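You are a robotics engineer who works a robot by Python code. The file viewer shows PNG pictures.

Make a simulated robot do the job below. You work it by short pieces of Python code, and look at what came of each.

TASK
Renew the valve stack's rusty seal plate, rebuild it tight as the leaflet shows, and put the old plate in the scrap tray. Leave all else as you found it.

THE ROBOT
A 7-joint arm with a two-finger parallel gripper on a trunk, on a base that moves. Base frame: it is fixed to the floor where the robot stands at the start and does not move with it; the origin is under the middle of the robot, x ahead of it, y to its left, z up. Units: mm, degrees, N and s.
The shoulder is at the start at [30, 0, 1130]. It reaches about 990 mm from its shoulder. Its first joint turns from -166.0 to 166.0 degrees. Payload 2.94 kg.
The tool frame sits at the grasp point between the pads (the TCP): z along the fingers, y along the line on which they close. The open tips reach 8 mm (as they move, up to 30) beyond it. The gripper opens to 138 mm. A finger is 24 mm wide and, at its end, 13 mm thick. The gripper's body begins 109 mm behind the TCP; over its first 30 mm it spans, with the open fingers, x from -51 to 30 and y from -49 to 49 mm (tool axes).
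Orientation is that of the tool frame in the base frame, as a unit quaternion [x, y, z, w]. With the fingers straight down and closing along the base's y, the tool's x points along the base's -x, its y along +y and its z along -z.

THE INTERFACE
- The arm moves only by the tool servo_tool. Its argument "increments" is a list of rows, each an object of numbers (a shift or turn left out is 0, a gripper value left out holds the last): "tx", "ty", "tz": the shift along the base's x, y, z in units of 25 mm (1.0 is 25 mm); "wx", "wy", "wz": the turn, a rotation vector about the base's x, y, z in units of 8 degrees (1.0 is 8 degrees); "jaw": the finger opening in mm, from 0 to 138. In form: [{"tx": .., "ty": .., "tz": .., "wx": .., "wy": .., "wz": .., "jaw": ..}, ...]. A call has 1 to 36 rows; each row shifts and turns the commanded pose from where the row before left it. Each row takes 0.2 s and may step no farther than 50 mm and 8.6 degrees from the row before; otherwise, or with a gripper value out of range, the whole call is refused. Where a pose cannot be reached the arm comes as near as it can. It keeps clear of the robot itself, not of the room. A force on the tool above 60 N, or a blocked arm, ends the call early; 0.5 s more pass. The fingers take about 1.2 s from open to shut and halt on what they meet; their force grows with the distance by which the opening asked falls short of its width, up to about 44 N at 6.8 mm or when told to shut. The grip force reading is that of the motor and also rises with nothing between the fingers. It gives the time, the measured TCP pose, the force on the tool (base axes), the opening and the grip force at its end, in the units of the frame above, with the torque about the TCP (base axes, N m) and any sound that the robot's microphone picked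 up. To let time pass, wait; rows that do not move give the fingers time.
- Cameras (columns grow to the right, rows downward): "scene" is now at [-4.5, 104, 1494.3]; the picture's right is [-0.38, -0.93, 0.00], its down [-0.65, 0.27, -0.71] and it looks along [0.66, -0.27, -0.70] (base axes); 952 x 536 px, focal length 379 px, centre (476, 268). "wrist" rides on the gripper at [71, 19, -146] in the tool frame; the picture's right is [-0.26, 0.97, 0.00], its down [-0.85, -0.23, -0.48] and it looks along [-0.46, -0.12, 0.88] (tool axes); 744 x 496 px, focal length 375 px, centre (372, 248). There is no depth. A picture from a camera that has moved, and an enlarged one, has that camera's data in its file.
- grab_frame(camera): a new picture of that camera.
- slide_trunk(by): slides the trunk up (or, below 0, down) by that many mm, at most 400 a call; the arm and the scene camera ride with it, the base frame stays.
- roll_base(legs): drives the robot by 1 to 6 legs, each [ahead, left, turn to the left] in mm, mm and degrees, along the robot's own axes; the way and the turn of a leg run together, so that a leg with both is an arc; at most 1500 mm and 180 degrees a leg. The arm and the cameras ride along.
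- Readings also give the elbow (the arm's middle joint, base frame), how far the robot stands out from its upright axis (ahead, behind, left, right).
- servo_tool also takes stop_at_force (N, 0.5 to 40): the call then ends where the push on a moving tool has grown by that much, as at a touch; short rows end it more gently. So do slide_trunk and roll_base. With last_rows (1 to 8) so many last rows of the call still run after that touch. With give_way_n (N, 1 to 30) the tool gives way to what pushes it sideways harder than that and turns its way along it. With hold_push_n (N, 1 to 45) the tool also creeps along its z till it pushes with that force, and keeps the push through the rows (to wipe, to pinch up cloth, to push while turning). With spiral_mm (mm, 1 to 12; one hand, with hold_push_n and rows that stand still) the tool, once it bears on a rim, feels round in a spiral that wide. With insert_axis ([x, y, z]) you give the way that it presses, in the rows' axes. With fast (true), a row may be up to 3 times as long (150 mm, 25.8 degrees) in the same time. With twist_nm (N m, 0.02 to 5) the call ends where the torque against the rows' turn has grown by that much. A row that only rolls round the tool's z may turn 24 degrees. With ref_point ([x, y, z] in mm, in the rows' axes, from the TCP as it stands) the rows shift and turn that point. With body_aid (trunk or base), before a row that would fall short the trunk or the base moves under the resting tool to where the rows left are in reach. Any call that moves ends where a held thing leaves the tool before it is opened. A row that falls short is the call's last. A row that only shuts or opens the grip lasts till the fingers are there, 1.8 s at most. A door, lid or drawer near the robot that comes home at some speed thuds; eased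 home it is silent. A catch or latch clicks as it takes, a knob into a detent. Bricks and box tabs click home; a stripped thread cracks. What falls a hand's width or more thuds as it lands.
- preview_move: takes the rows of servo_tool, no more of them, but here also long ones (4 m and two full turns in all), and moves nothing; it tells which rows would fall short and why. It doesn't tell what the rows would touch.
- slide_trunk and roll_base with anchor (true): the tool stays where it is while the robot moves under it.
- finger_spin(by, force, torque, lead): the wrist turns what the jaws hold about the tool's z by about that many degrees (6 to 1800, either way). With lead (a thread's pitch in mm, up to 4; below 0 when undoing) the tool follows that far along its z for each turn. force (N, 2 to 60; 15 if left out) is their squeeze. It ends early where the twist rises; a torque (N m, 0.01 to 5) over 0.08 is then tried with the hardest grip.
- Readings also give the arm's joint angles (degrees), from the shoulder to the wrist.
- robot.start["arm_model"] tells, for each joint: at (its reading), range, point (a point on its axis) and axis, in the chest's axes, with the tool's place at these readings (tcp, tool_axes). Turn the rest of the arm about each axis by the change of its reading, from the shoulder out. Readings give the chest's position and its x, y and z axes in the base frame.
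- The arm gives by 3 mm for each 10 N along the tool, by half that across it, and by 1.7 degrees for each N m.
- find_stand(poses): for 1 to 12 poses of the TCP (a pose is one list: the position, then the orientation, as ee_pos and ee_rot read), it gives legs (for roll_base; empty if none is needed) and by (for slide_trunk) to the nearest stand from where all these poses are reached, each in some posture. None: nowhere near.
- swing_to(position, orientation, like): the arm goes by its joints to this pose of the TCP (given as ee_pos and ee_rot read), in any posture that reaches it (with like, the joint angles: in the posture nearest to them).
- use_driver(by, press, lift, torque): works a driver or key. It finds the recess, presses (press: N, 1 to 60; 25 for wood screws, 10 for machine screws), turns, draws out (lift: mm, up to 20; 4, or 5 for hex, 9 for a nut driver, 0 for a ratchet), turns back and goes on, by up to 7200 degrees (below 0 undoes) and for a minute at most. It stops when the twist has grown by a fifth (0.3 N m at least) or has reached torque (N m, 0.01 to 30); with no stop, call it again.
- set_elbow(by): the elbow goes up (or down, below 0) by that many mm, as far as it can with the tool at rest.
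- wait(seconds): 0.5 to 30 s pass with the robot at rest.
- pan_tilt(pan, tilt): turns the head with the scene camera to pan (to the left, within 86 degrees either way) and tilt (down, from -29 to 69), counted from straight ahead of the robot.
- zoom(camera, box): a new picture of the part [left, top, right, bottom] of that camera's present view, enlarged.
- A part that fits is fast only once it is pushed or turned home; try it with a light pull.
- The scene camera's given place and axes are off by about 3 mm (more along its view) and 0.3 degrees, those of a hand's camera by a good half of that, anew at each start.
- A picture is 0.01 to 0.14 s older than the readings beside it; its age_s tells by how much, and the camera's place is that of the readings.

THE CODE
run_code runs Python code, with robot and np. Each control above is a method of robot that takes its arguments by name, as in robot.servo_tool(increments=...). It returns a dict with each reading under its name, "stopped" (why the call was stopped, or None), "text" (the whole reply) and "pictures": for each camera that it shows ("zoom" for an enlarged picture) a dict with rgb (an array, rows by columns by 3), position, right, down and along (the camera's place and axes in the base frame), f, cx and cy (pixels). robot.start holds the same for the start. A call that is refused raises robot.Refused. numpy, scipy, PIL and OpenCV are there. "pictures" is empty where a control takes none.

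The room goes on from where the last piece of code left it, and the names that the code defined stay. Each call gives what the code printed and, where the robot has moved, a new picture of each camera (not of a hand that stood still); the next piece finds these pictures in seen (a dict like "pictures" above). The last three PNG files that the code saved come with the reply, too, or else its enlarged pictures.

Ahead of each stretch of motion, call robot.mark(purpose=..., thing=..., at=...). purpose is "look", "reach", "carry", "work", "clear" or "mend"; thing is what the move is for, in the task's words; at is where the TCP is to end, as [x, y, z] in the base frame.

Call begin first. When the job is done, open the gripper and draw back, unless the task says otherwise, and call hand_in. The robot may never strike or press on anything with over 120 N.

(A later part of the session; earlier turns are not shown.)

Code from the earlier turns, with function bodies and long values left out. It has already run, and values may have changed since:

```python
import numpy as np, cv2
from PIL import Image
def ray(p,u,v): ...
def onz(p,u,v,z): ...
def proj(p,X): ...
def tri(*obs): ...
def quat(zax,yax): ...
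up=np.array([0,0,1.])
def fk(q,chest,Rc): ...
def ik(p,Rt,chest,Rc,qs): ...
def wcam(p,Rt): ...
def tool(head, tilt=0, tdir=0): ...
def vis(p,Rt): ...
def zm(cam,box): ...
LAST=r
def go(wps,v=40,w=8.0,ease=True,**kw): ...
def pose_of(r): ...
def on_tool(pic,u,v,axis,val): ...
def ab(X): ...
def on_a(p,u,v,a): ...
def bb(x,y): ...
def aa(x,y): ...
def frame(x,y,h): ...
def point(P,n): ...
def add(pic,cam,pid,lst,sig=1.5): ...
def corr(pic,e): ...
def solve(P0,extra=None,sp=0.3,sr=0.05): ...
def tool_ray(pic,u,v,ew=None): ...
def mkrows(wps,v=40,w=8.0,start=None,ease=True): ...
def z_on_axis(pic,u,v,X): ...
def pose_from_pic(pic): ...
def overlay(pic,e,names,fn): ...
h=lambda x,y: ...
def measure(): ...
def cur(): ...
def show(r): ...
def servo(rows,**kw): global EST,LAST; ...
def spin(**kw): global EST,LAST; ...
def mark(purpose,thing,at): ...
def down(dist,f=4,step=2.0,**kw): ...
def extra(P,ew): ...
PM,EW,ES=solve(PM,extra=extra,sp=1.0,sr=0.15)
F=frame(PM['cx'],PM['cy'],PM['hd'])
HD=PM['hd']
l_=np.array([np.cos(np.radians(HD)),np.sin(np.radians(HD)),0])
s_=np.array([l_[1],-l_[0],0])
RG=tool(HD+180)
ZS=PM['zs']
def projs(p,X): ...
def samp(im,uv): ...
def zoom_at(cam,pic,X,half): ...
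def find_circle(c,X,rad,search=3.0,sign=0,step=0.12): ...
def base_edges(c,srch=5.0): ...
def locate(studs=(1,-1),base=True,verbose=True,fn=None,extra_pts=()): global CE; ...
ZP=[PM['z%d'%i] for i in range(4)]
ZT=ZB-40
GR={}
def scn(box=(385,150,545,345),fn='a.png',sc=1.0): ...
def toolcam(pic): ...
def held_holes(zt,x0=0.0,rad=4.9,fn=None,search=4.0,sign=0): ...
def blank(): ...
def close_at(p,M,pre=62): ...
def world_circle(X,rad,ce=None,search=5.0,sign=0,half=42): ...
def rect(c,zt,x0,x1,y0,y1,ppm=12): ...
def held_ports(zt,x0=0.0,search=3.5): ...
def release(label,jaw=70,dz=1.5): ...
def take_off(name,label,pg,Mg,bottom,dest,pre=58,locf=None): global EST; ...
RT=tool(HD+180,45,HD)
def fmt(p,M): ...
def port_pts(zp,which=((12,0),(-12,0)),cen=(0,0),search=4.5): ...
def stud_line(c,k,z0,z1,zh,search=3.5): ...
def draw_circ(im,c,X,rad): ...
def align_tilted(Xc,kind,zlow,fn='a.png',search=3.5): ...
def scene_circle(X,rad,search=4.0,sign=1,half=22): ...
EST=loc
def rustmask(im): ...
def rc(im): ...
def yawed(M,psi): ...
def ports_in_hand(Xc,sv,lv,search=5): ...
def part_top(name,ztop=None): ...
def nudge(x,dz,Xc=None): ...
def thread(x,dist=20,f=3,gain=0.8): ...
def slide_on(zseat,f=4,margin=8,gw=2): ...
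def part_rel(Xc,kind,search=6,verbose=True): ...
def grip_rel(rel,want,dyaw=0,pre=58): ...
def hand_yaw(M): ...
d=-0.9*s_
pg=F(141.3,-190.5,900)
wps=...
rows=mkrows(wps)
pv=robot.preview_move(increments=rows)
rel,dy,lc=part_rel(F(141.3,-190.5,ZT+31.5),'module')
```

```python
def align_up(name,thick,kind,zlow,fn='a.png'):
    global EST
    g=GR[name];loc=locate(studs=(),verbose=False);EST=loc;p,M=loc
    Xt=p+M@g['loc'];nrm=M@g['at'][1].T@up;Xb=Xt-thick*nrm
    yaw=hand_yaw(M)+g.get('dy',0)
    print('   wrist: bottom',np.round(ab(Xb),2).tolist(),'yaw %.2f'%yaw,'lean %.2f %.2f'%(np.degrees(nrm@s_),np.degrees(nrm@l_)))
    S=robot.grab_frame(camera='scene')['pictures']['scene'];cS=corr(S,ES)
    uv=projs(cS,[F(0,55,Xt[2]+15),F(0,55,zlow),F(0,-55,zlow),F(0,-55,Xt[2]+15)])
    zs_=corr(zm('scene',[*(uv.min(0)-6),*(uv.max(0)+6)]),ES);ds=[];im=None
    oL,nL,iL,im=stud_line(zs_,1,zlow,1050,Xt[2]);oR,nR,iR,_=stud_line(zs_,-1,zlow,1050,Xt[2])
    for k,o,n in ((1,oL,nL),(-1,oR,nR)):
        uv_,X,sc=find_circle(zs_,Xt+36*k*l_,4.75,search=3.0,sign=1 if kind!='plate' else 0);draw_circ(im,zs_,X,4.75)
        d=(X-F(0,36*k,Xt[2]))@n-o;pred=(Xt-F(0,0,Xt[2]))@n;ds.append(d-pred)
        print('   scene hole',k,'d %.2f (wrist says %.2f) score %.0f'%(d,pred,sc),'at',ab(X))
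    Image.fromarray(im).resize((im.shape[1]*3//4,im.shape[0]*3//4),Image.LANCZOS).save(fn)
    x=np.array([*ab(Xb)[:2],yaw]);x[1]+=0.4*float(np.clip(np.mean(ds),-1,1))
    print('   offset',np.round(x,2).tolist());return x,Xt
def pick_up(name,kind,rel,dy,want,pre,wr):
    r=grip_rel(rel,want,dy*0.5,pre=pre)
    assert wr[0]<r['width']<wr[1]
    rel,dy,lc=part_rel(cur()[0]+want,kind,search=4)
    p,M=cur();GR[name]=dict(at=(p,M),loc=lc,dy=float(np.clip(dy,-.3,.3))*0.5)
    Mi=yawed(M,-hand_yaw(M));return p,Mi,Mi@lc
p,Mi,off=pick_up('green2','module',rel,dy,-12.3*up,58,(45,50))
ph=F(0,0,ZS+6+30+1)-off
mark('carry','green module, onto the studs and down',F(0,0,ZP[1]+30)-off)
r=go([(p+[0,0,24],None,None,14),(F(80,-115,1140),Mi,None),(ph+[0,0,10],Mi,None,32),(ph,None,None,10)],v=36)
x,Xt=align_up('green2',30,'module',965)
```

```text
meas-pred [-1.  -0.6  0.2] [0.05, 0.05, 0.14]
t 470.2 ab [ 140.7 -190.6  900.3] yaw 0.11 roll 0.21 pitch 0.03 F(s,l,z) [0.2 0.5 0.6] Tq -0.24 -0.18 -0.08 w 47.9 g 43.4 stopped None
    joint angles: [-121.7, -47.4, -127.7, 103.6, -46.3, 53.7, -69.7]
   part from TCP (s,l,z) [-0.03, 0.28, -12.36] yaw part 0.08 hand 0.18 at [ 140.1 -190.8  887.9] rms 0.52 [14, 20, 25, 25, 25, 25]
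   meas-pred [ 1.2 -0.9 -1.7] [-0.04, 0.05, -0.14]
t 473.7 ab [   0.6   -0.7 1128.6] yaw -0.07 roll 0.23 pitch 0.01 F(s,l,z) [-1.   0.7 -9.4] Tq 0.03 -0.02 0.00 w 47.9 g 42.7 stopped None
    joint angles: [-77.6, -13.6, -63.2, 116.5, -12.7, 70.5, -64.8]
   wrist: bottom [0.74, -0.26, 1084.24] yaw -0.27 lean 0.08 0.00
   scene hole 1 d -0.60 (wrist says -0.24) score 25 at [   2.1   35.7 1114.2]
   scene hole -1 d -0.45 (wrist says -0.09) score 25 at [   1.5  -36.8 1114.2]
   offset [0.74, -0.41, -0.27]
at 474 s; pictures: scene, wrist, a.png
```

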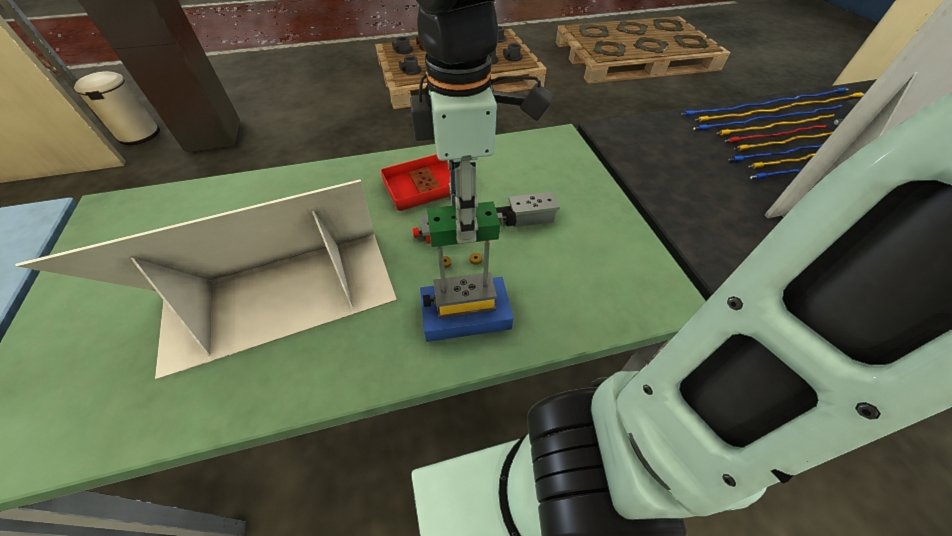

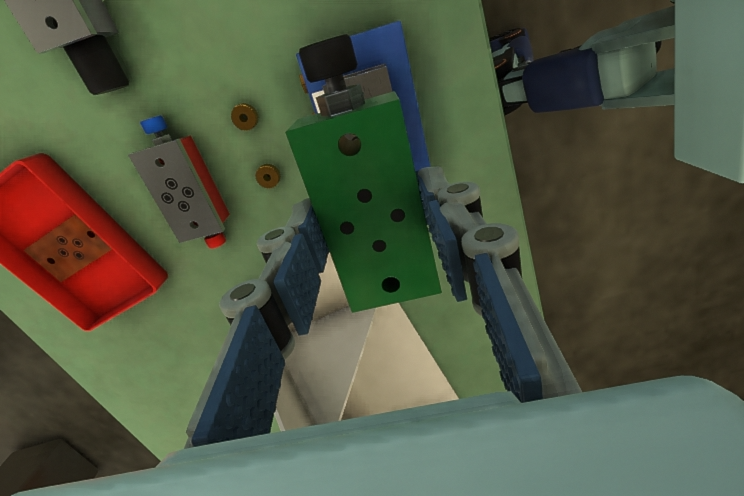

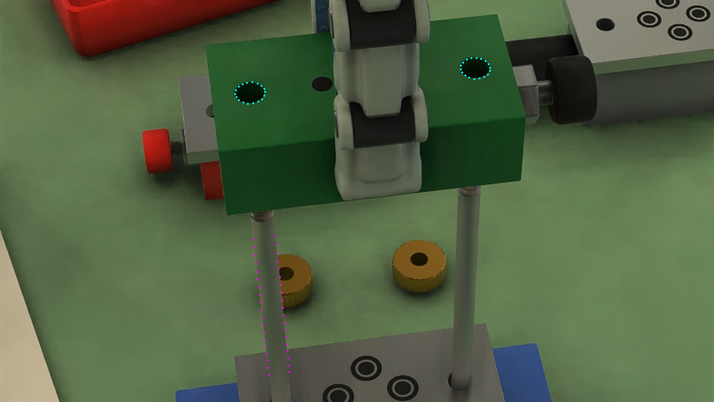

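```python
r=thread(x,dist=22,f=5,gain=1.0)
if not r['stopped']:
    r=slide_on(ZP[1]+30+12.4+1.5,f=8,margin=7)
z=scn((415,220,535,335),fn='a.png',sc=0.7)
```

```text
meas-pred [ 0.2 -0.1  3. ] [0.02, 0.11, 0.25]
t 476.5 ab [   0.2   -0.2 1105.6] yaw 0.17 roll 0.34 pitch 0.03 F(s,l,z) [-0.1 -0.5 -7.5] Tq 0.05 -0.03 -0.02 w 47.9 g 43.1 stopped None
    joint angles: [-79.7, -12.3, -66.5, 119.0, -12.1, 66.7, -66.2]
t 478.9 ab [  0.5  -0.1 994.5] yaw 0.28 roll 0.33 pitch 0.11 F(s,l,z) [ 0.  -0.5 -7.9] Tq 0.04 -0.01 -0.02 w 47.9 g 43.1 stopped None
    joint angles: [-69.8, 13.4, -69.7, 129.5, 17.3, 47.4, -96.2]
t 480.8 ab [  0.4  -0.4 986. ] yaw 0.25 roll 0.37 pitch -0.03 F(s,l,z) [-0.6 -0.4 -7.3] Tq 0.14 -0.02 -0.03 w 47.9 g 42.6 stopped stopped in row 7: the force on the tool changed by as much as was asked; the commanded pose now lies on the row's line, as far along as the tool got
    joint angles: [-67.5, 14.7, -67.7, 130.0, 19.1, 46.3, -97.8]
    stopped in row 7: the force on the tool changed by as much as was asked; the commanded pose now lies on the row's line, as far along as the tool got
at 481 s; pictures: scene, wrist, a.png
```

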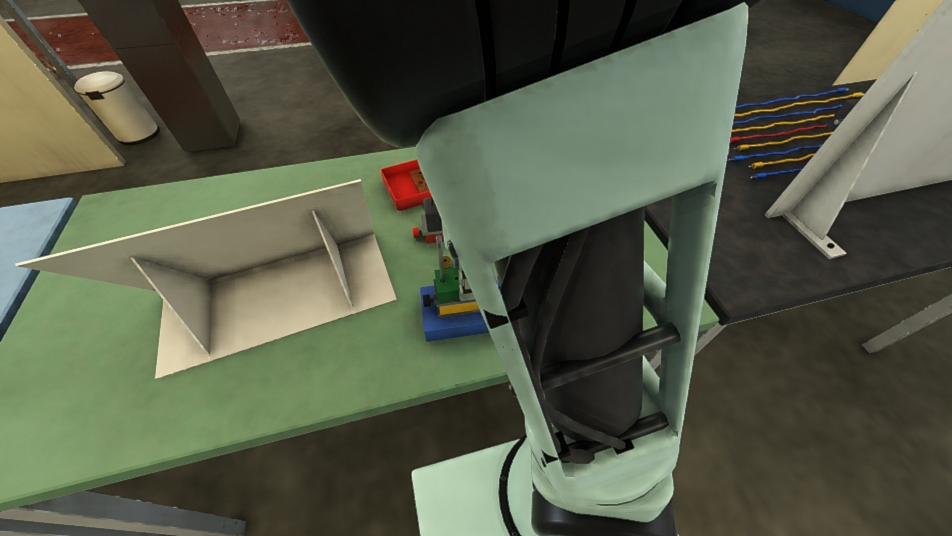

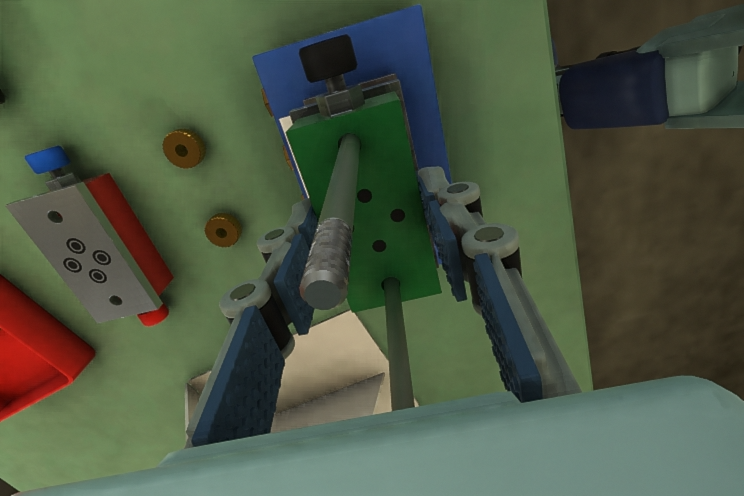

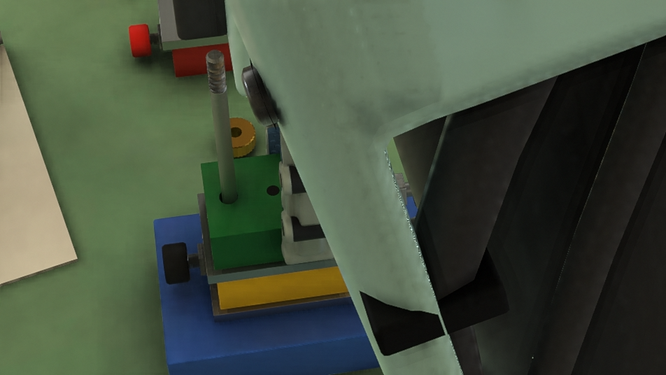

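```python
release('green module',jaw=68,dz=1.5)
pg=F(215.8,11.2,912)
wps=[(F(0,0,1030),RG,68,22),(F(60,0,1040),RG,68),(F(205,10,975),RG,68),(F(215.8,11.2,945),RG,68,30),(pg+[0,0,1],RG,68,18)]
rows=mkrows(wps);pv=robot.preview_move(increments=rows);print(len(rows),pv['text'])
mark('reach','seal plate lying on the red module',pg)
r=servo(rows);print(ab(np.array(LAST['elbow'])))
rel,dy,lc=part_rel(F(215.8,11.2,ZT+39.5),'plate');blank()
```

```text
meas-pred [0.3 0.4 1.2] [0.01, -0.09, 0.01]
t 481.5 ab [  0.5  -0.2 985.1] yaw 0.26 roll 0.32 pitch -0.02 F(s,l,z) [ 0.2 -0.2  0.4] Tq 0.02 -0.01 0.03 w 68.6 g 0.0 stopped None
    joint angles: [-66.9, 15.1, -67.2, 130.0, 19.5, 46.1, -98.2]
12 every row is in reach
   meas-pred [-1.9 -0.7 -0.1] [-0.1, -0.11, -0.31]
t 484.3 ab [214.9  10.9 913. ] yaw -0.15 roll -0.06 pitch -0.05 F(s,l,z) [-0.3  0.4 -0.5] Tq 0.04 -0.01 0.01 w 68.6 g 0.0 stopped None
    joint angles: [-32.9, 50.7, -46.7, 89.2, 41.4, 58.5, -110.0]
[ -84.5   97.5 1347. ]
   part from TCP (s,l,z) [1.1, 0.93, -16.03] yaw part -0.17 hand -0.34 at [215.  11. 897.] rms 0.21 [25, 25, 25, 25]
at 484 s; pictures: scene, wrist
```

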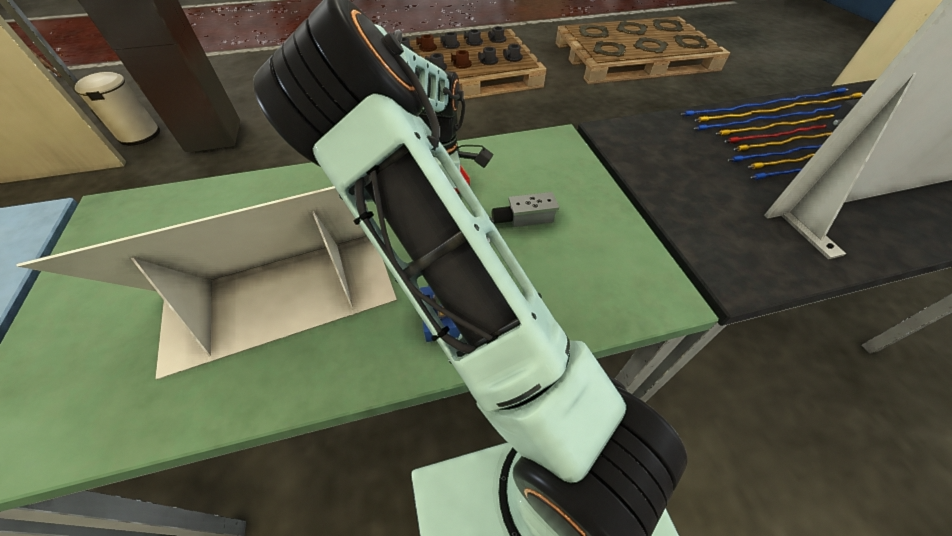

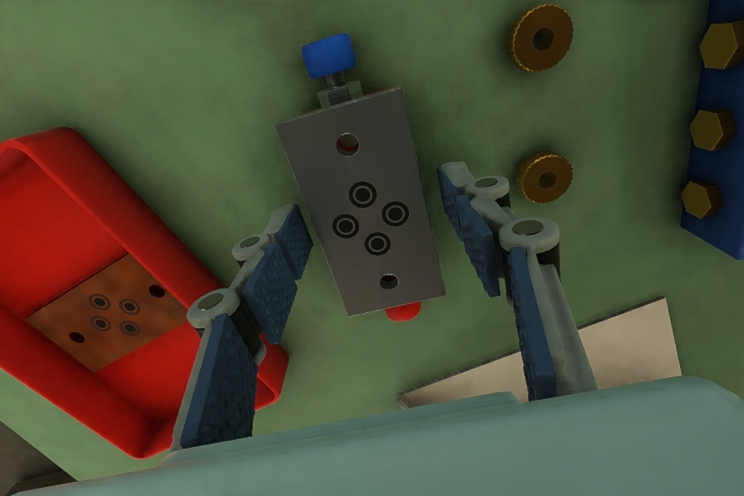

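```python
p,Mi,off=pick_up('P2b','plate',rel,dy,-15.5*up,62,(51,56))
ph=F(0,0,ZS+6+8+1)-off
wps=[(p+[0,0,22],None,None,14),(F(100,5,1128),Mi,None),(ph+[0,0,16],Mi,None,32),(ph,None,None,10)]
rows=mkrows(wps,v=36);pv=robot.preview_move(increments=rows);print(pv)
pv=robot.preview_move(increments=rows+[dict(tz=-1.0)]*5);print(pv['text']);blank()
```

```text
meas-pred [ 0.7 -0.7 -0. ] [-0.06, 0.06, 0.27]
t 485.4 ab [216.3  11.5 912.4] yaw 0.07 roll -0.03 pitch -0.08 F(s,l,z) [-0.5 -0.2  0.2] Tq 0.18 0.05 -0.01 w 53.7 g 43.0 stopped None
    joint angles: [-32.6, 50.9, -46.4, 88.6, 41.1, 58.7, -110.0]
   part from TCP (s,l,z) [0.05, -0.28, -15.66] yaw part 0.13 hand 0.21 at [217.   10.  896.5] rms 0.13 [25, 25, 25, 25]
{'stopped': None, 'text': 'every row is in reach', 'every row is in reach': '', 'pictures': {}}
every row is in reach
at 485 s; pictures: scene, wrist
```

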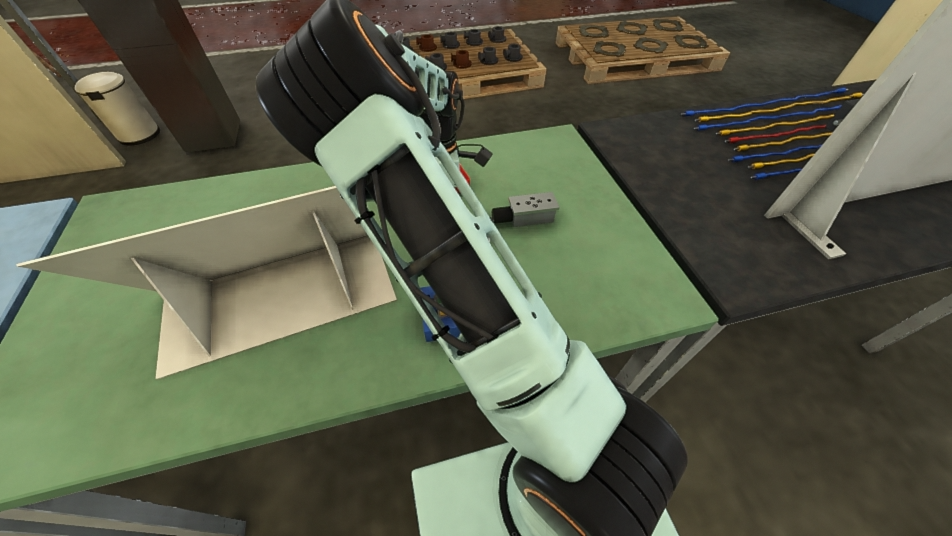

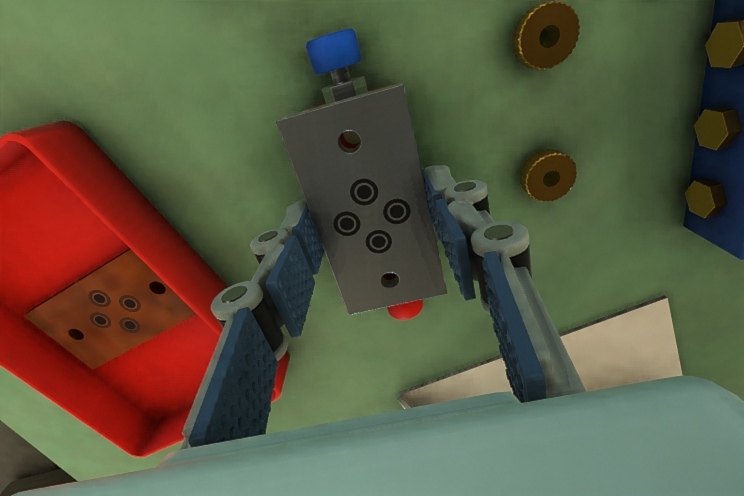

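```python
def align_w(name,thick):
    global EST
    g=GR[name];loc=locate(studs=());EST=loc;p,M=loc
    Xt=p+M@g['loc'];nrm=M@g['at'][1].T@up;Xb=Xt-thick*nrm;yaw=hand_yaw(M)+g.get('dy',0)
    print('   wrist: bottom',np.round(ab(Xb),2).tolist(),'yaw %.2f'%yaw,'lean %.2f %.2f'%(np.degrees(nrm@s_),np.degrees(nrm@l_)))
    return np.array([*ab(Xb)[:2],yaw]),Xt
mark('carry','seal plate, onto the studs and down to the green module',F(0,0,ZP[2])-off)
r=servo(rows);print(ab(np.array(LAST['elbow'])))
x,Xt=align_w('P2b',8)
z=zm('wrist',[300,100,400,170]);Image.fromarray(z['rgb']).resize((372,248)).save('a.png')
```

```text
meas-pred [-0.  -0.6 -1.1] [-0.1, 0.04, 0.17]
t 488.6 ab [  -0.1   -0.  1110.2] yaw 0.09 roll -0.01 pitch -0.13 F(s,l,z) [-0.8  0.4 -3.5] Tq 0.05 0.02 -0.01 w 53.7 g 42.4 stopped None
    joint angles: [-73.6, -11.1, -61.0, 118.5, -10.6, 67.4, -67.5]
[-310.4 -119.5 1487.1]
   pic pose  ab [   0.1   -0.9 1109.5] yaw 0.17 roll 0.03 pitch -0.20
   located   ab [  -0.2    0.8 1107.6] yaw 0.13 roll 0.05 pitch -0.15 {'R': (32, 0.01), 'L': (0, 0.0), 'rear': (61, 0.0), 'front': (12, 0.07)} []
   wrist: bottom [-0.12, 0.47, 1083.94] yaw 0.09 lean 0.08 0.06
at 489 s; pictures: scene, wrist, a.png
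```

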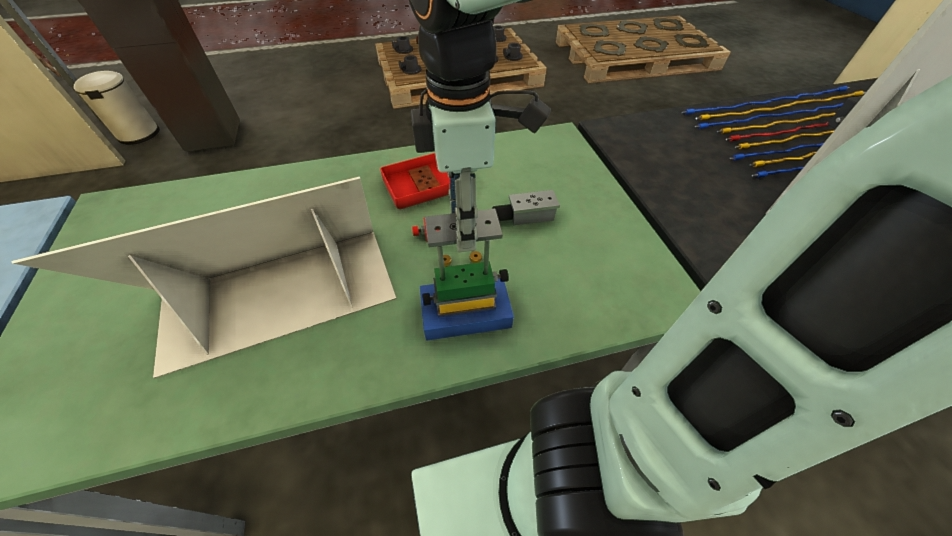

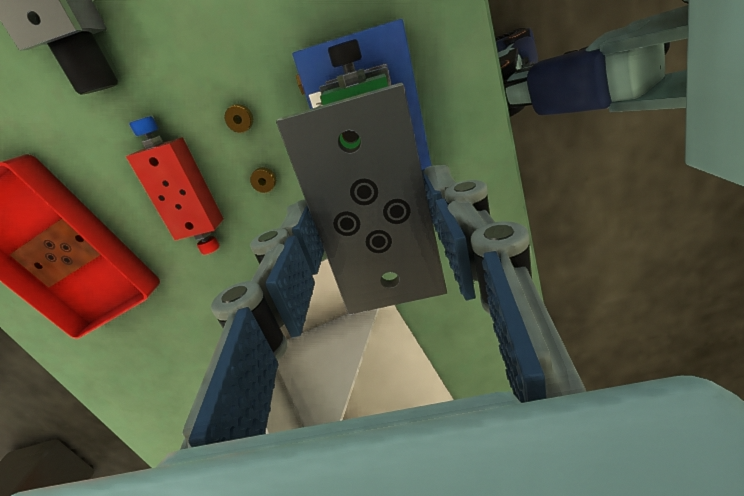

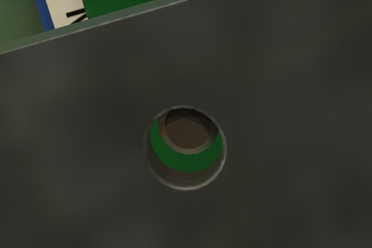

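```python
r=thread(x,dist=20,f=5,gain=0.8)
if not r['stopped']:
    r=slide_on(ZP[2]+15.7+1.5,f=6,margin=7)
print(ZP[2]+15.7+1.5)
if r['stopped'] and abs(cur()[0][2]-(ZP[2]+15.7+1.5))<2.5:
    loc=locate(studs=(),verbose=False);print('seat',fmt(*loc),'plate top',(loc[0]+loc[1]@GR['P2b']['loc'])[2],ZP[2])
blank()
```

```text
meas-pred [ 0.5 -0.4  3.1] [0.05, -0.06, -0.32]
t 491.1 ab [   0.2    0.2 1088.7] yaw -0.10 roll 0.02 pitch -0.12 F(s,l,z) [ 1.2 -0.1 -3. ] Tq -0.06 0.01 -0.02 w 53.7 g 42.7 stopped None
    joint angles: [-73.8, -8.9, -62.9, 120.6, -8.8, 63.7, -69.0]
t 493.1 ab [   0.6    0.4 1007. ] yaw -0.29 roll -0.04 pitch -0.13 F(s,l,z) [-0.7  0.5 -3.5] Tq -0.01 0.02 -0.03 w 53.7 g 42.9 stopped None
    joint angles: [-69.1, 7.6, -66.6, 128.6, 9.3, 48.7, -87.7]
t 495.0 ab [ -1.    0.8 998.3] yaw -0.27 roll 0.01 pitch -0.05 F(s,l,z) [-0.   0.1 -3.5] Tq -0.01 0.02 -0.04 w 53.7 g 42.6 stopped stopped in row 7: the force on the tool changed by as much as was asked; the commanded pose now lies on the row's line, as far along as the tool got
    joint angles: [-67.3, 9.2, -65.3, 129.3, 11.4, 47.4, -89.7]
    stopped in row 7: the force on the tool changed by as much as was asked; the commanded pose now lies on the row's line, as far along as the tool got
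998.1256402240258
seat ab [ -0.2   1.2 996.8] yaw -0.33 roll 0.01 pitch -0.05 plate top 981.1229336321801 980.9256402240258
at 495 s; pictures: scene, wrist
```

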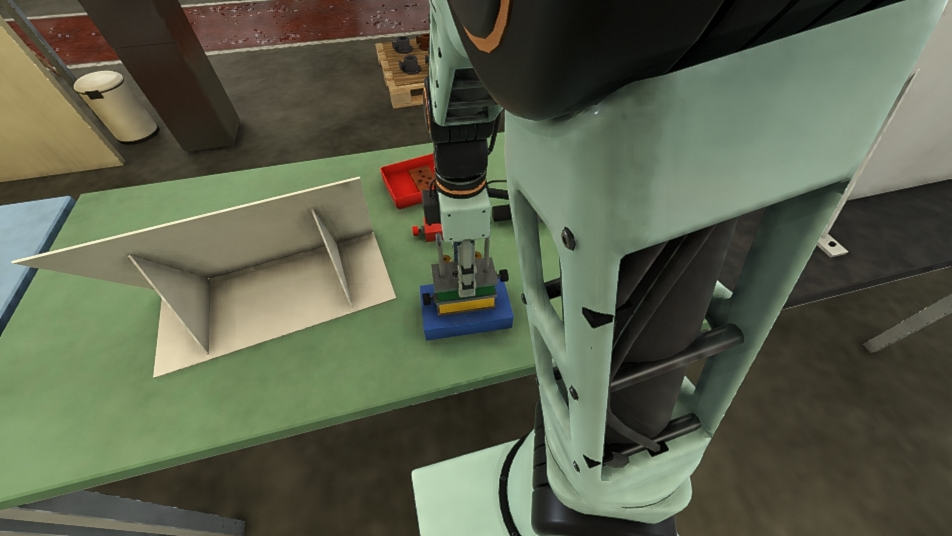

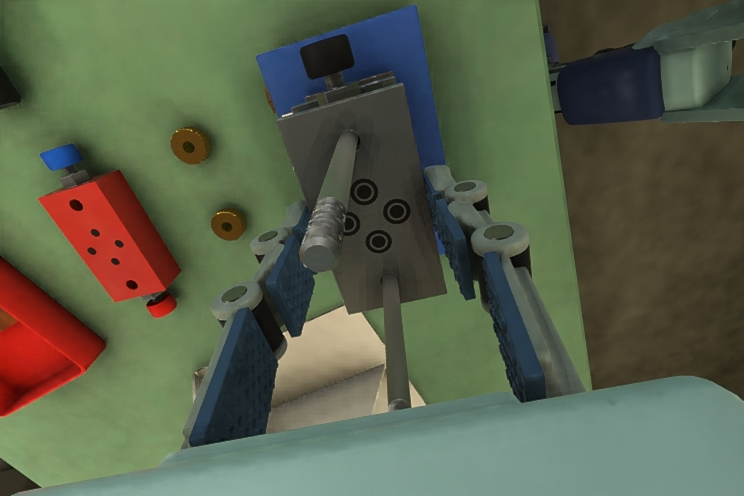

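```python
EST=loc
release('seal plate',jaw=68,dz=0.7)
pg=F(215,10,896)
wps=[(F(0,0,1036),RG,68,22),(F(60,0,1046),RG,68),(F(205,10,970),RG,68),(F(215,10,935),RG,68,30),(pg+[0,0,1],RG,68,18)]
rows=mkrows(wps);pv=robot.preview_move(increments=rows);print(len(rows),pv['text'])
mark('reach','red module',pg)
r=servo(rows);print(ab(np.array(LAST['elbow'])))
rel,dy,lc=part_rel(F(215,10,ZT+31.5),'module');blank()
```

```text
meas-pred [ 1.4 -0.2  1.7] [0.01, -0.13, 0.1]
t 495.6 ab [  0.5   1.1 996.9] yaw -0.28 roll -0.05 pitch -0.05 F(s,l,z) [-0.   0.5 -0.9] Tq 0.01 0.02 -0.01 w 67.4 g 0.1 stopped None
    joint angles: [-66.7, 9.8, -65.0, 129.1, 12.1, 47.3, -90.4]
12 every row is in reach
   meas-pred [ 0.1 -0.6  0.6] [-0.06, -0.02, 0.11]
t 498.6 ab [215.1   9.7 897.3] yaw 0.06 roll -0.01 pitch -0.03 F(s,l,z) [-0.5 -0.1 -0.9] Tq -0.01 -0.00 0.05 w 67.4 g 0.1 stopped None
    joint angles: [-30.9, 50.3, -43.4, 89.3, 39.3, 56.6, -109.2]
[ -79.8   91.5 1339.9]
   part from TCP (s,l,z) [0.36, 0.54, -9.11] yaw part -0.03 hand 0.04 at [215.6   9.2 888.4] rms 0.47 [22, 24, 25, 25, 25, 25]
at 499 s; pictures: scene, wrist
```

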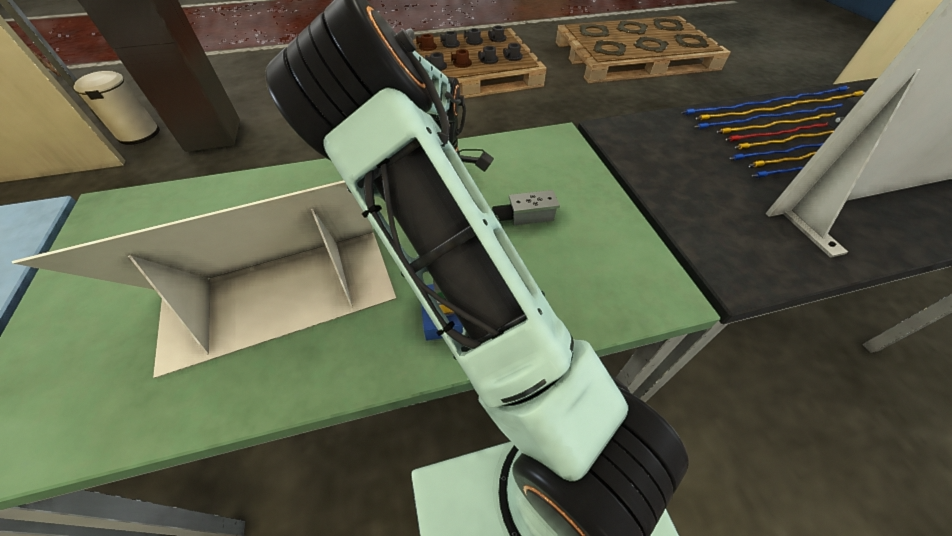

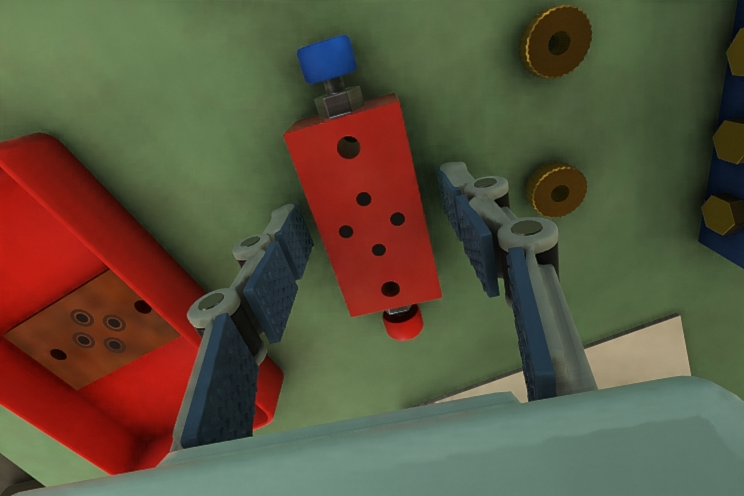

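```python
p,Mi,off=pick_up('red2','module',rel,dy,-8.5*up,58,(45,50))
ph=F(0,0,ZS+6+30+1.5)-off
wps=[(p+[0,0,22],None,None,14),(F(100,4,1138),Mi,None),(ph+[0,0,11],Mi,None,32),(ph,None,None,10)]
rows=mkrows(wps,v=36);pv=robot.preview_move(increments=rows);print(pv['text'])
assert 'every row' in pv['text']
mark('carry','red module, onto the studs and down',F(0,0,ZP[2]+30)-off)
r=servo(rows)
x,Xt=align_up('red2',30,'module',1000)
```

```text
meas-pred [-0.9 -0.5 -0.1] [-0.06, 0.01, 0.21]
t 499.6 ab [214.9  10.  896.7] yaw 0.13 roll -0.01 pitch -0.06 F(s,l,z) [-0.2  0.1  0.5] Tq -0.02 -0.11 -0.02 w 48.0 g 43.1 stopped None
    joint angles: [-30.8, 50.4, -43.3, 89.1, 39.2, 56.7, -109.0]
   part from TCP (s,l,z) [0.07, -0.42, -8.26] yaw part 0.18 hand 0.22 at [214.4   8.7 888.5] rms 0.51 [23, 24, 25, 25, 25, 25]
every row is in reach
   meas-pred [-0.2  0.   0.8] [-0.06, 0.13, 0.18]
t 502.9 ab [  -0.2    0.4 1126.2] yaw 0.09 roll 0.06 pitch -0.09 F(s,l,z) [ 0.6  0.5 -8.4] Tq 0.02 0.02 0.00 w 48.0 g 43.3 stopped None
    joint angles: [-71.5, -11.8, -58.1, 116.4, -10.6, 70.4, -67.1]
   wrist: bottom [-0.94, 0.94, 1086.87] yaw 0.10 lean 0.16 0.05
   scene hole 1 d 0.33 (wrist says 0.94) score 25 at [   0.    36.6 1116.9]
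   scene hole -1 d 0.03 (wrist says 0.76) score 25 at [   0.1  -36.  1116.9]
   offset [-0.94, 0.67, 0.1]
at 503 s; pictures: scene, wrist, a.png
```

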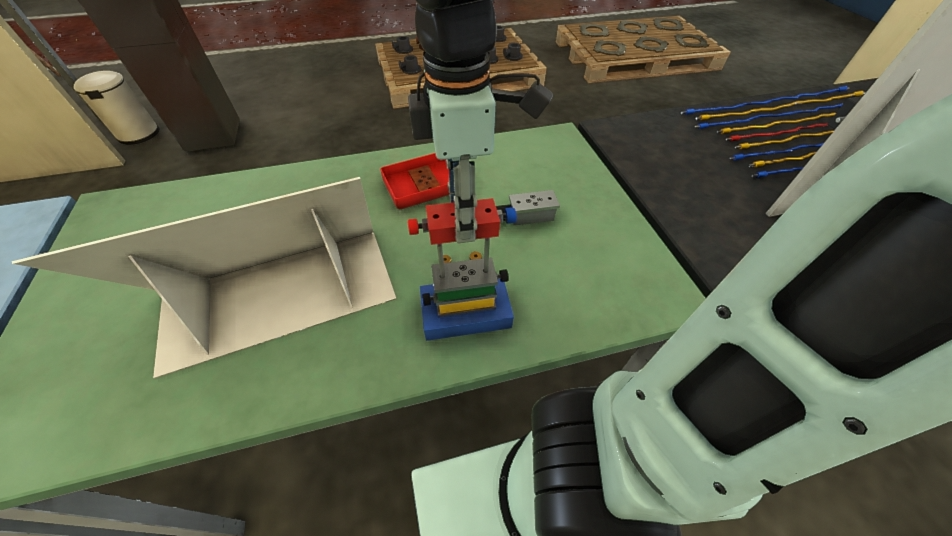

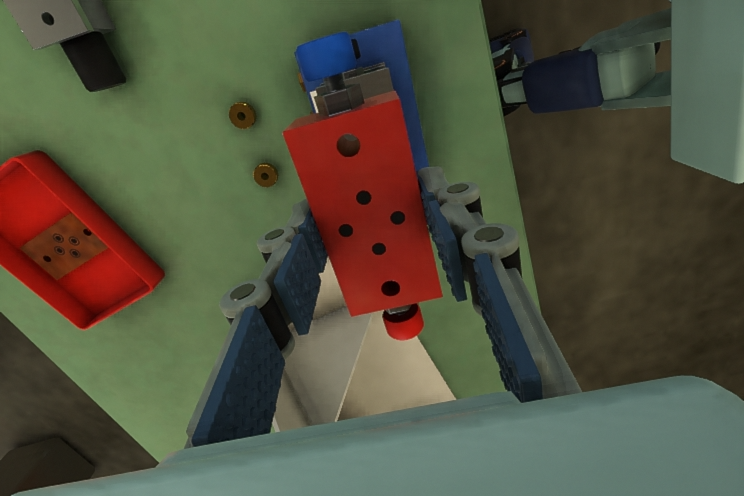

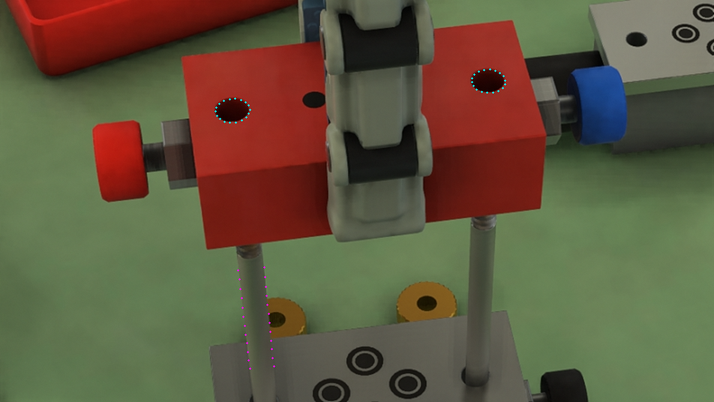

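```python
zs=ZP[2]+30+8.3+1.5
r=thread(x,dist=24,f=5,gain=0.8)
if not r['stopped']:
    r=slide_on(zs,f=8,margin=7)
print(zs)
loc=locate(studs=(),verbose=False);print('seat',fmt(*loc),'top',(loc[0]+loc[1]@GR['red2']['loc'])[2],ZP[3]-8)
blank()
```

```text
meas-pred [ 0.1 -1.4 -0.8] [0.02, 0.0, 0.06]
t 505.8 ab [  -0.1    0.2 1100.2] yaw 0.07 roll 0.16 pitch -0.10 F(s,l,z) [-0.6  0.1 -8.8] Tq 0.03 -0.01 -0.04 w 48.0 g 43.0 stopped None
    joint angles: [-71.6, -9.1, -60.6, 119.4, -8.7, 65.5, -69.7]
t 507.6 ab [   0.2   -0.5 1028.3] yaw 0.12 roll 0.08 pitch -0.13 F(s,l,z) [ 0.1  0.2 -9.3] Tq 0.03 -0.01 -0.01 w 48.0 g 42.8 stopped None
    joint angles: [-69.7, 3.0, -65.5, 126.7, 3.3, 52.2, -82.4]
t 509.2 ab [   0.8   -1.1 1020.6] yaw 0.09 roll 0.21 pitch -0.07 F(s,l,z) [-2.7  1.  -8. ] Tq -0.05 0.03 -0.04 w 48.0 g 43.5 stopped stopped in row 6: the force on the tool changed by as much as was asked; the commanded pose now lies on the row's line, as far along as the tool got
    joint angles: [-68.4, 4.9, -65.0, 127.2, 5.7, 51.1, -84.8]
    stopped in row 6: the force on the tool changed by as much as was asked; the commanded pose now lies on the row's line, as far along as the tool got
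1020.7256402240257
seat ab [   0.5    0.1 1019. ] yaw 0.07 roll 0.19 pitch -0.04 top 1010.7904317669415 1011.3203222140246
at 509 s; pictures: scene, wrist
```

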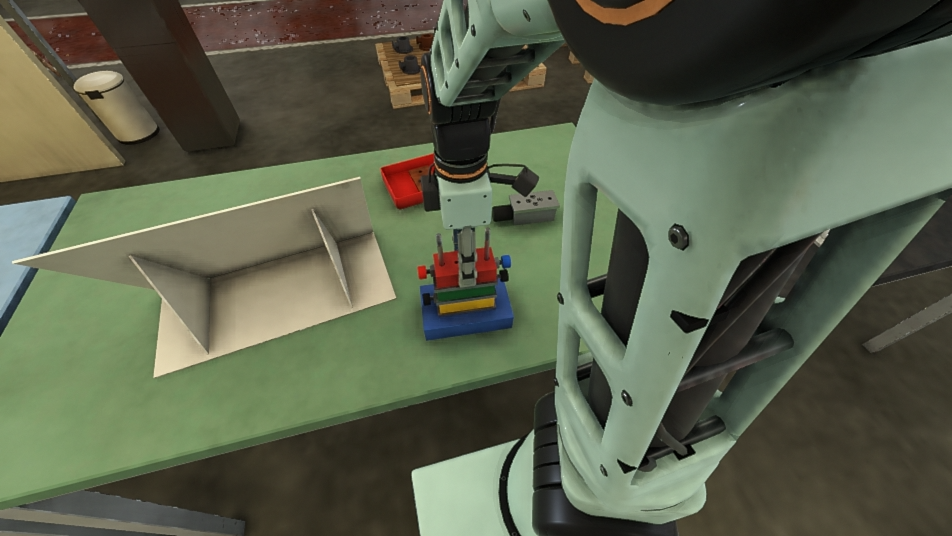

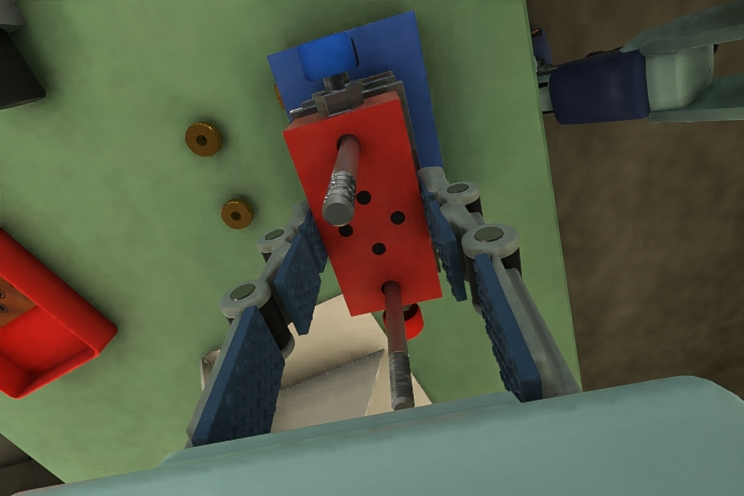

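```python
EST=loc
release('red module',jaw=68,dz=1.5)
pg=F(233.3,-190.5,923)
wps=[(F(0,0,1066),RG,68,22),(F(85,-4,1074),RG,68),(F(222,-178,990),RG,68),(F(233.3,-190.5,958),RG,68,30),(pg+[0,0,1],RG,68,18)]
rows=mkrows(wps);pv=robot.preview_move(increments=rows);print(len(rows),pv['text'])
mark('reach','seal plate lying on the valve block',pg)
r=servo(rows);print(ab(np.array(LAST['elbow'])))
rel,dy,lc=part_rel(F(233.3,-190.5,ZT+51.5),'plate');blank()
```

```text
meas-pred [ 1.7 -0.5  1.5] [-0.16, -0.47, 0.02]
t 509.8 ab [   1.4   -0.1 1018.3] yaw 0.08 roll -0.04 pitch -0.11 F(s,l,z) [0.3 0.3 0.6] Tq 0.01 0.00 0.00 w 68.2 g 0.3 stopped None
    joint angles: [-68.5, 4.7, -65.0, 127.5, 5.4, 50.3, -84.3]
15 every row is in reach
   meas-pred [0.2 0.7 2.1] [-0.09, 0.14, -0.41]
t 513.3 ab [ 233.4 -190.2  925. ] yaw -0.21 roll 0.07 pitch -0.04 F(s,l,z) [0.  0.  0.6] Tq -0.02 -0.01 0.00 w 68.2 g 0.0 stopped None
    joint angles: [-9.3, 51.8, -45.1, 81.2, 38.7, 63.1, -126.5]
[ -36.6   -9.9 1330.8]
   part from TCP (s,l,z) [-0.22, -0.74, -17.58] yaw part 0.48 hand -0.42 at [ 233.2 -191.2  908.3] rms 0.14 [25, 25, 25, 25]
at 513 s; pictures: scene, wrist
```

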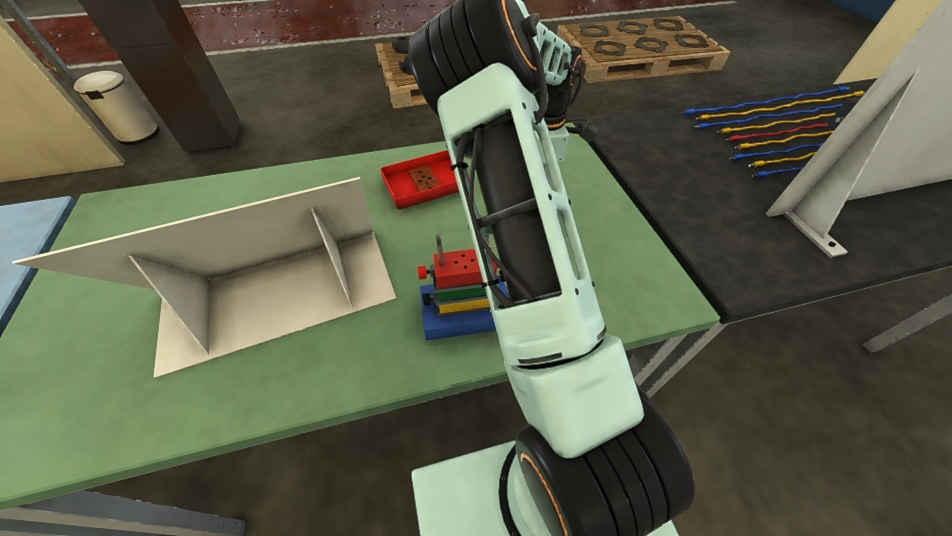

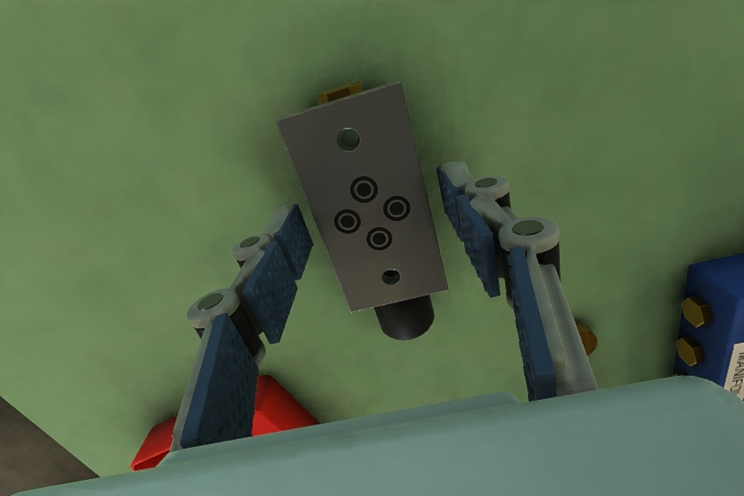

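```python
p,Mi,off=pick_up('P3b','plate',rel,dy*1.6,-15.8*up,62,(51,56))
ph=F(0,0,ZS+6+8+1.5)-off
wps=[(p+[0,0,22],None,None,14),(F(90,-65,1130),Mi,None),(ph+[0,0,17],Mi,None,32),(ph,None,None,10)]
rows=mkrows(wps,v=36);pv=robot.preview_move(increments=rows);print(pv['text'])
assert 'every row' in pv['text']
mark('carry','last seal plate, onto the studs and down to the red module',F(0,0,ZP[3])-off)
r=servo(rows)
x,Xt=align_w('P3b',8)
z=zm('wrist',[300,100,400,170]);Image.fromarray(z['rgb']).resize((372,248)).save('a.png')
```

```text
meas-pred [-0.6  0.3  1.6] [-0.02, 0.17, -0.07]
t 514.3 ab [ 232.9 -190.8  924. ] yaw 0.48 roll 0.15 pitch -0.05 F(s,l,z) [ 0.  -0.2  0.2] Tq -0.13 0.04 0.01 w 53.5 g 42.8 stopped None
    joint angles: [-9.1, 51.9, -44.7, 81.3, 38.5, 62.8, -127.3]
   part from TCP (s,l,z) [0.04, 0.49, -15.45] yaw part 0.43 hand 0.45 at [ 232.7 -190.6  909.4] rms 0.17 [25, 25, 25, 25]
every row is in reach
t 516.4 ab [ 147.5 -115.8 1053.9] yaw 0.43 roll -0.60 pitch -0.14 F(s,l,z) [-1.7  0.2  0. ] Tq -0.01 -0.05 -0.01 w 0.0 g 31.2 stopped stopped in row 9: the held thing left the tool; the commanded pose is now the measured one
    joint angles: [-30.3, 29.5, -56.0, 97.8, 26.6, 66.6, -117.9]
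    stopped in row 9: the held thing left the tool; the commanded pose is now the measured one
   pic pose  ab [ 147.7 -116.1 1053.4] yaw 0.43 roll -0.63 pitch -0.12
   located   ab [ 148.5 -116.2 1053.1] yaw 0.41 roll -0.65 pitch -0.12 {'R': (0, 0.0), 'L': (17, 0.01), 'rear': (14, 0.01), 'front': (0, 0.0)} []
   wrist: bottom [148.86, -115.76, 1029.68] yaw 0.40 lean -0.80 0.07
at 516 s; pictures: scene, wrist, a.png
```

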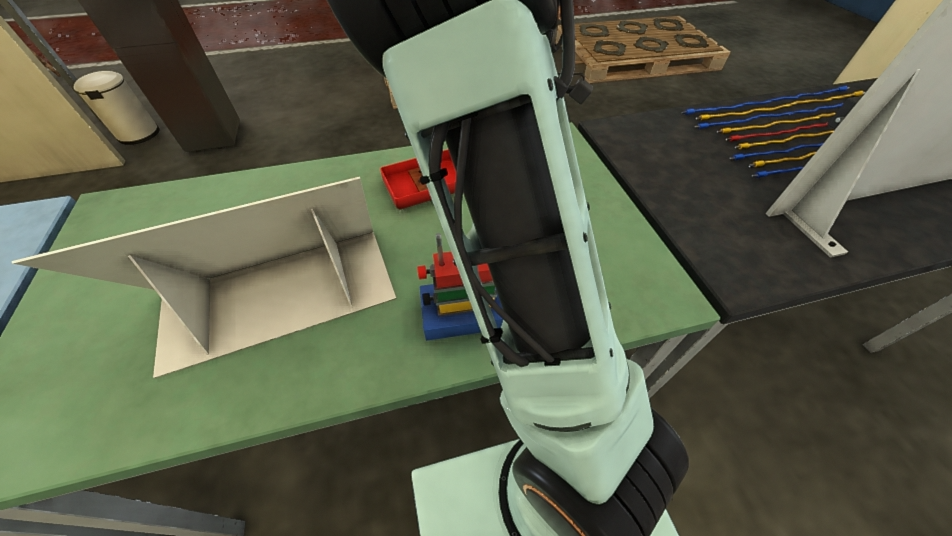

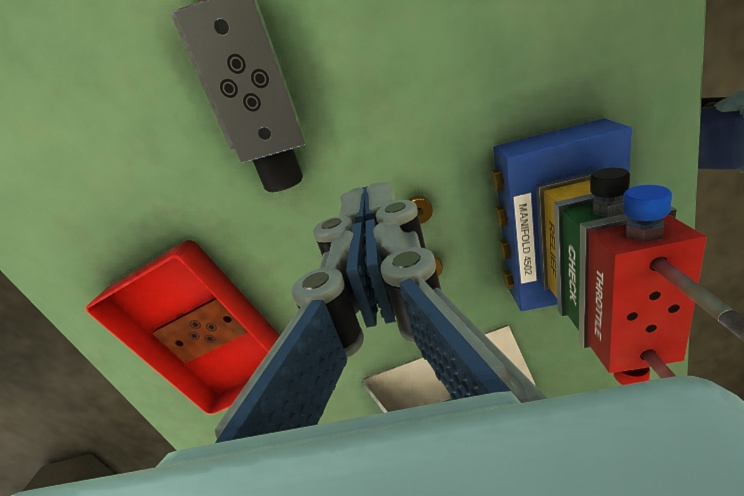

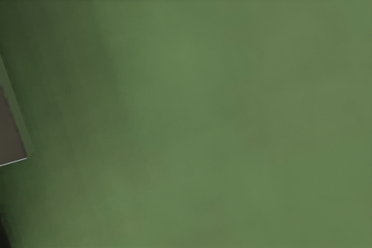

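```python
print(LAST['text'])
Wm=robot.grab_frame(camera='wrist')['pictures']['wrist']
z=zm('wrist',[130,0,380,200]);Image.fromarray(z['rgb']).save('a.png');Zm=z
c=corr(corr(z,EW),CE)
print([np.round(np.array([x.get(k,0) for k in('tx','ty','tz')])*25,1).tolist()+[x.get('jaw')] for x in rows[:9]])
```

```text
clock: 516.4
ee_pos: [686.3, -172.8, 1055.7]
ee_rot: [-0.538, 0.843, -0.005, 0.001]
ft_force: [-1.4, 0.9, 0.0]
torque: [-0.03, -0.04, -0.01]
width: 0.0
grip_force: 31.2
joint angles: [-30.3, 29.5, -56.0, 97.8, 26.6, 66.6, -117.9]
elbow: [471.5, 84.5, 1433.4]
joints allow a turn about the tool's z of: [320.0, -60.0]
trunk travel left (down, up): [-350.0, 103.0]
robot x, y, heading: [247.1, 89.5, -19.7]
stands out: [551.0, 283.0, 283.0, 283.0]
chest position: [246.5, 88.8, 1130.6]
chest axes: [[0.941, -0.3385, 0.0011], [0.3385, 0.941, -0.0003], [-0.0009, 0.0007, 1.0]]
head pan, tilt: [-15.0, 52.1]
stopped in row 9: the held thing left the tool; the commanded pose is now the measured one
[[0.0, 0.0, 5.6, None], [-0.7, 1.6, 13.6, None], [-6.4, 14.9, 20.3, None], [-9.8, 22.7, 23.9, None], [-9.8, 22.7, 23.9, None], [-9.8, 22.7, 23.9, None], [-9.8, 22.7, 23.9, None], [-9.8, 22.7, 23.9, None], [-9.8, 22.7, 23.9, None]]
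at 516 s; pictures: a.png
```

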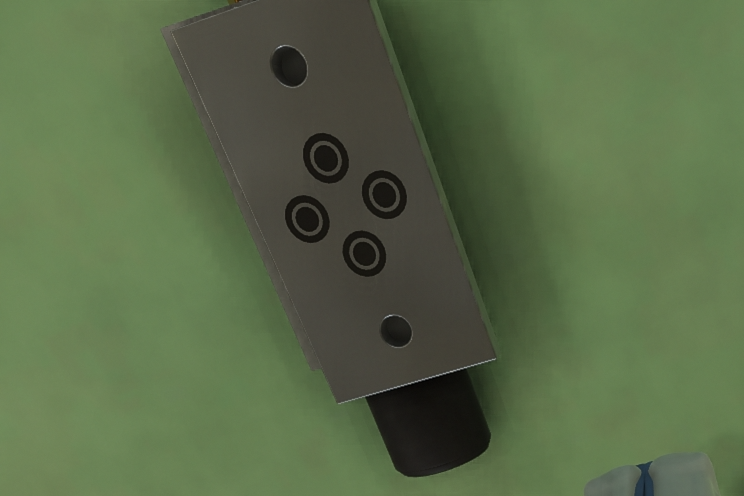

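```python
print('valve front corners',ab(onz(c,162,30,ZT+42)),ab(onz(c,310,368,ZT+42)))
print('plate corners',[ab(onz(c,*uv,ZT+50)) for uv in [(174,33),(338,403),(495,358)]])
print('holes',[ab(onz(c,*uv,ZT+50)) for uv in [(289,66),(396,331)]])
rel,dy,lc=part_rel(F(226,-182,ZT+50),'plate',search=8)
print(locate(studs=(),verbose=False)[0]-pose_from_pic(Wm)[0]);blank()
```

```text
valve front corners [ 259.3 -238.3  898.8] [ 259.5 -143.4  898.8]
plate corners [array([ 253. , -235.5,  906.8]), array([ 252.1, -132.1,  906.8]), array([ 199.1, -132.9,  906.8])]
holes [array([ 226.7, -220.7,  906.8]), array([ 225.6, -148.3,  906.8])]
   part from TCP (s,l,z) [77.2, -68.25, -144.83] yaw part 0.78 hand 0.43 at [ 224.9 -184.4  908.5] rms 0.22 [25, 25, 25, 25]
[ 0.6 -0.4 -0.2]
at 516 s; pictures: none, as the robot has not moved
```

```python
EST=measure()
pg=F(234.3,-184.5,923.5);Mg=yawed(RG,0.4)
wps=[(F(226,-178,990),Mg,86,30),(F(234.3,-184.5,958),Mg,86,25),(pg+[0,0,1],Mg,86,16)]
rows=[dict(jaw=86,tx=0.05,ty=-0.12)]
p,M=cur();rows+=mkrows(wps,start=(p+25*np.array([0.05,-0.12,0]),M))
mark('mend','last seal plate, which slipped back onto the valve block',pg)
r=servo(rows)
rel,dy,lc=part_rel(F(225.3,-184.4,ZT+51.5),'plate')
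z=zm('wrist',[230,50,510,350]);Image.fromarray(z['rgb']).save('a.png');Zm=z
```

```text
meas-pred [ 1.   0.2 -3.1] [-0.01, 0.02, -0.01]
t 518.7 ab [ 234.8 -184.4  923. ] yaw 0.39 roll 0.01 pitch -0.00 F(s,l,z) [-0.1  0.6  0.5] Tq 0.00 0.01 0.00 w 85.8 g 0.0 stopped None
    joint angles: [-9.7, 52.2, -45.0, 81.3, 39.0, 62.7, -127.0]
   part from TCP (s,l,z) [-10.22, 0.93, -13.22] yaw part 0.70 hand 0.37 at [ 224.8 -183.8  907.8] rms 0.14 [25, 25, 25, 25]
at 519 s; pictures: scene, wrist, a.png
```

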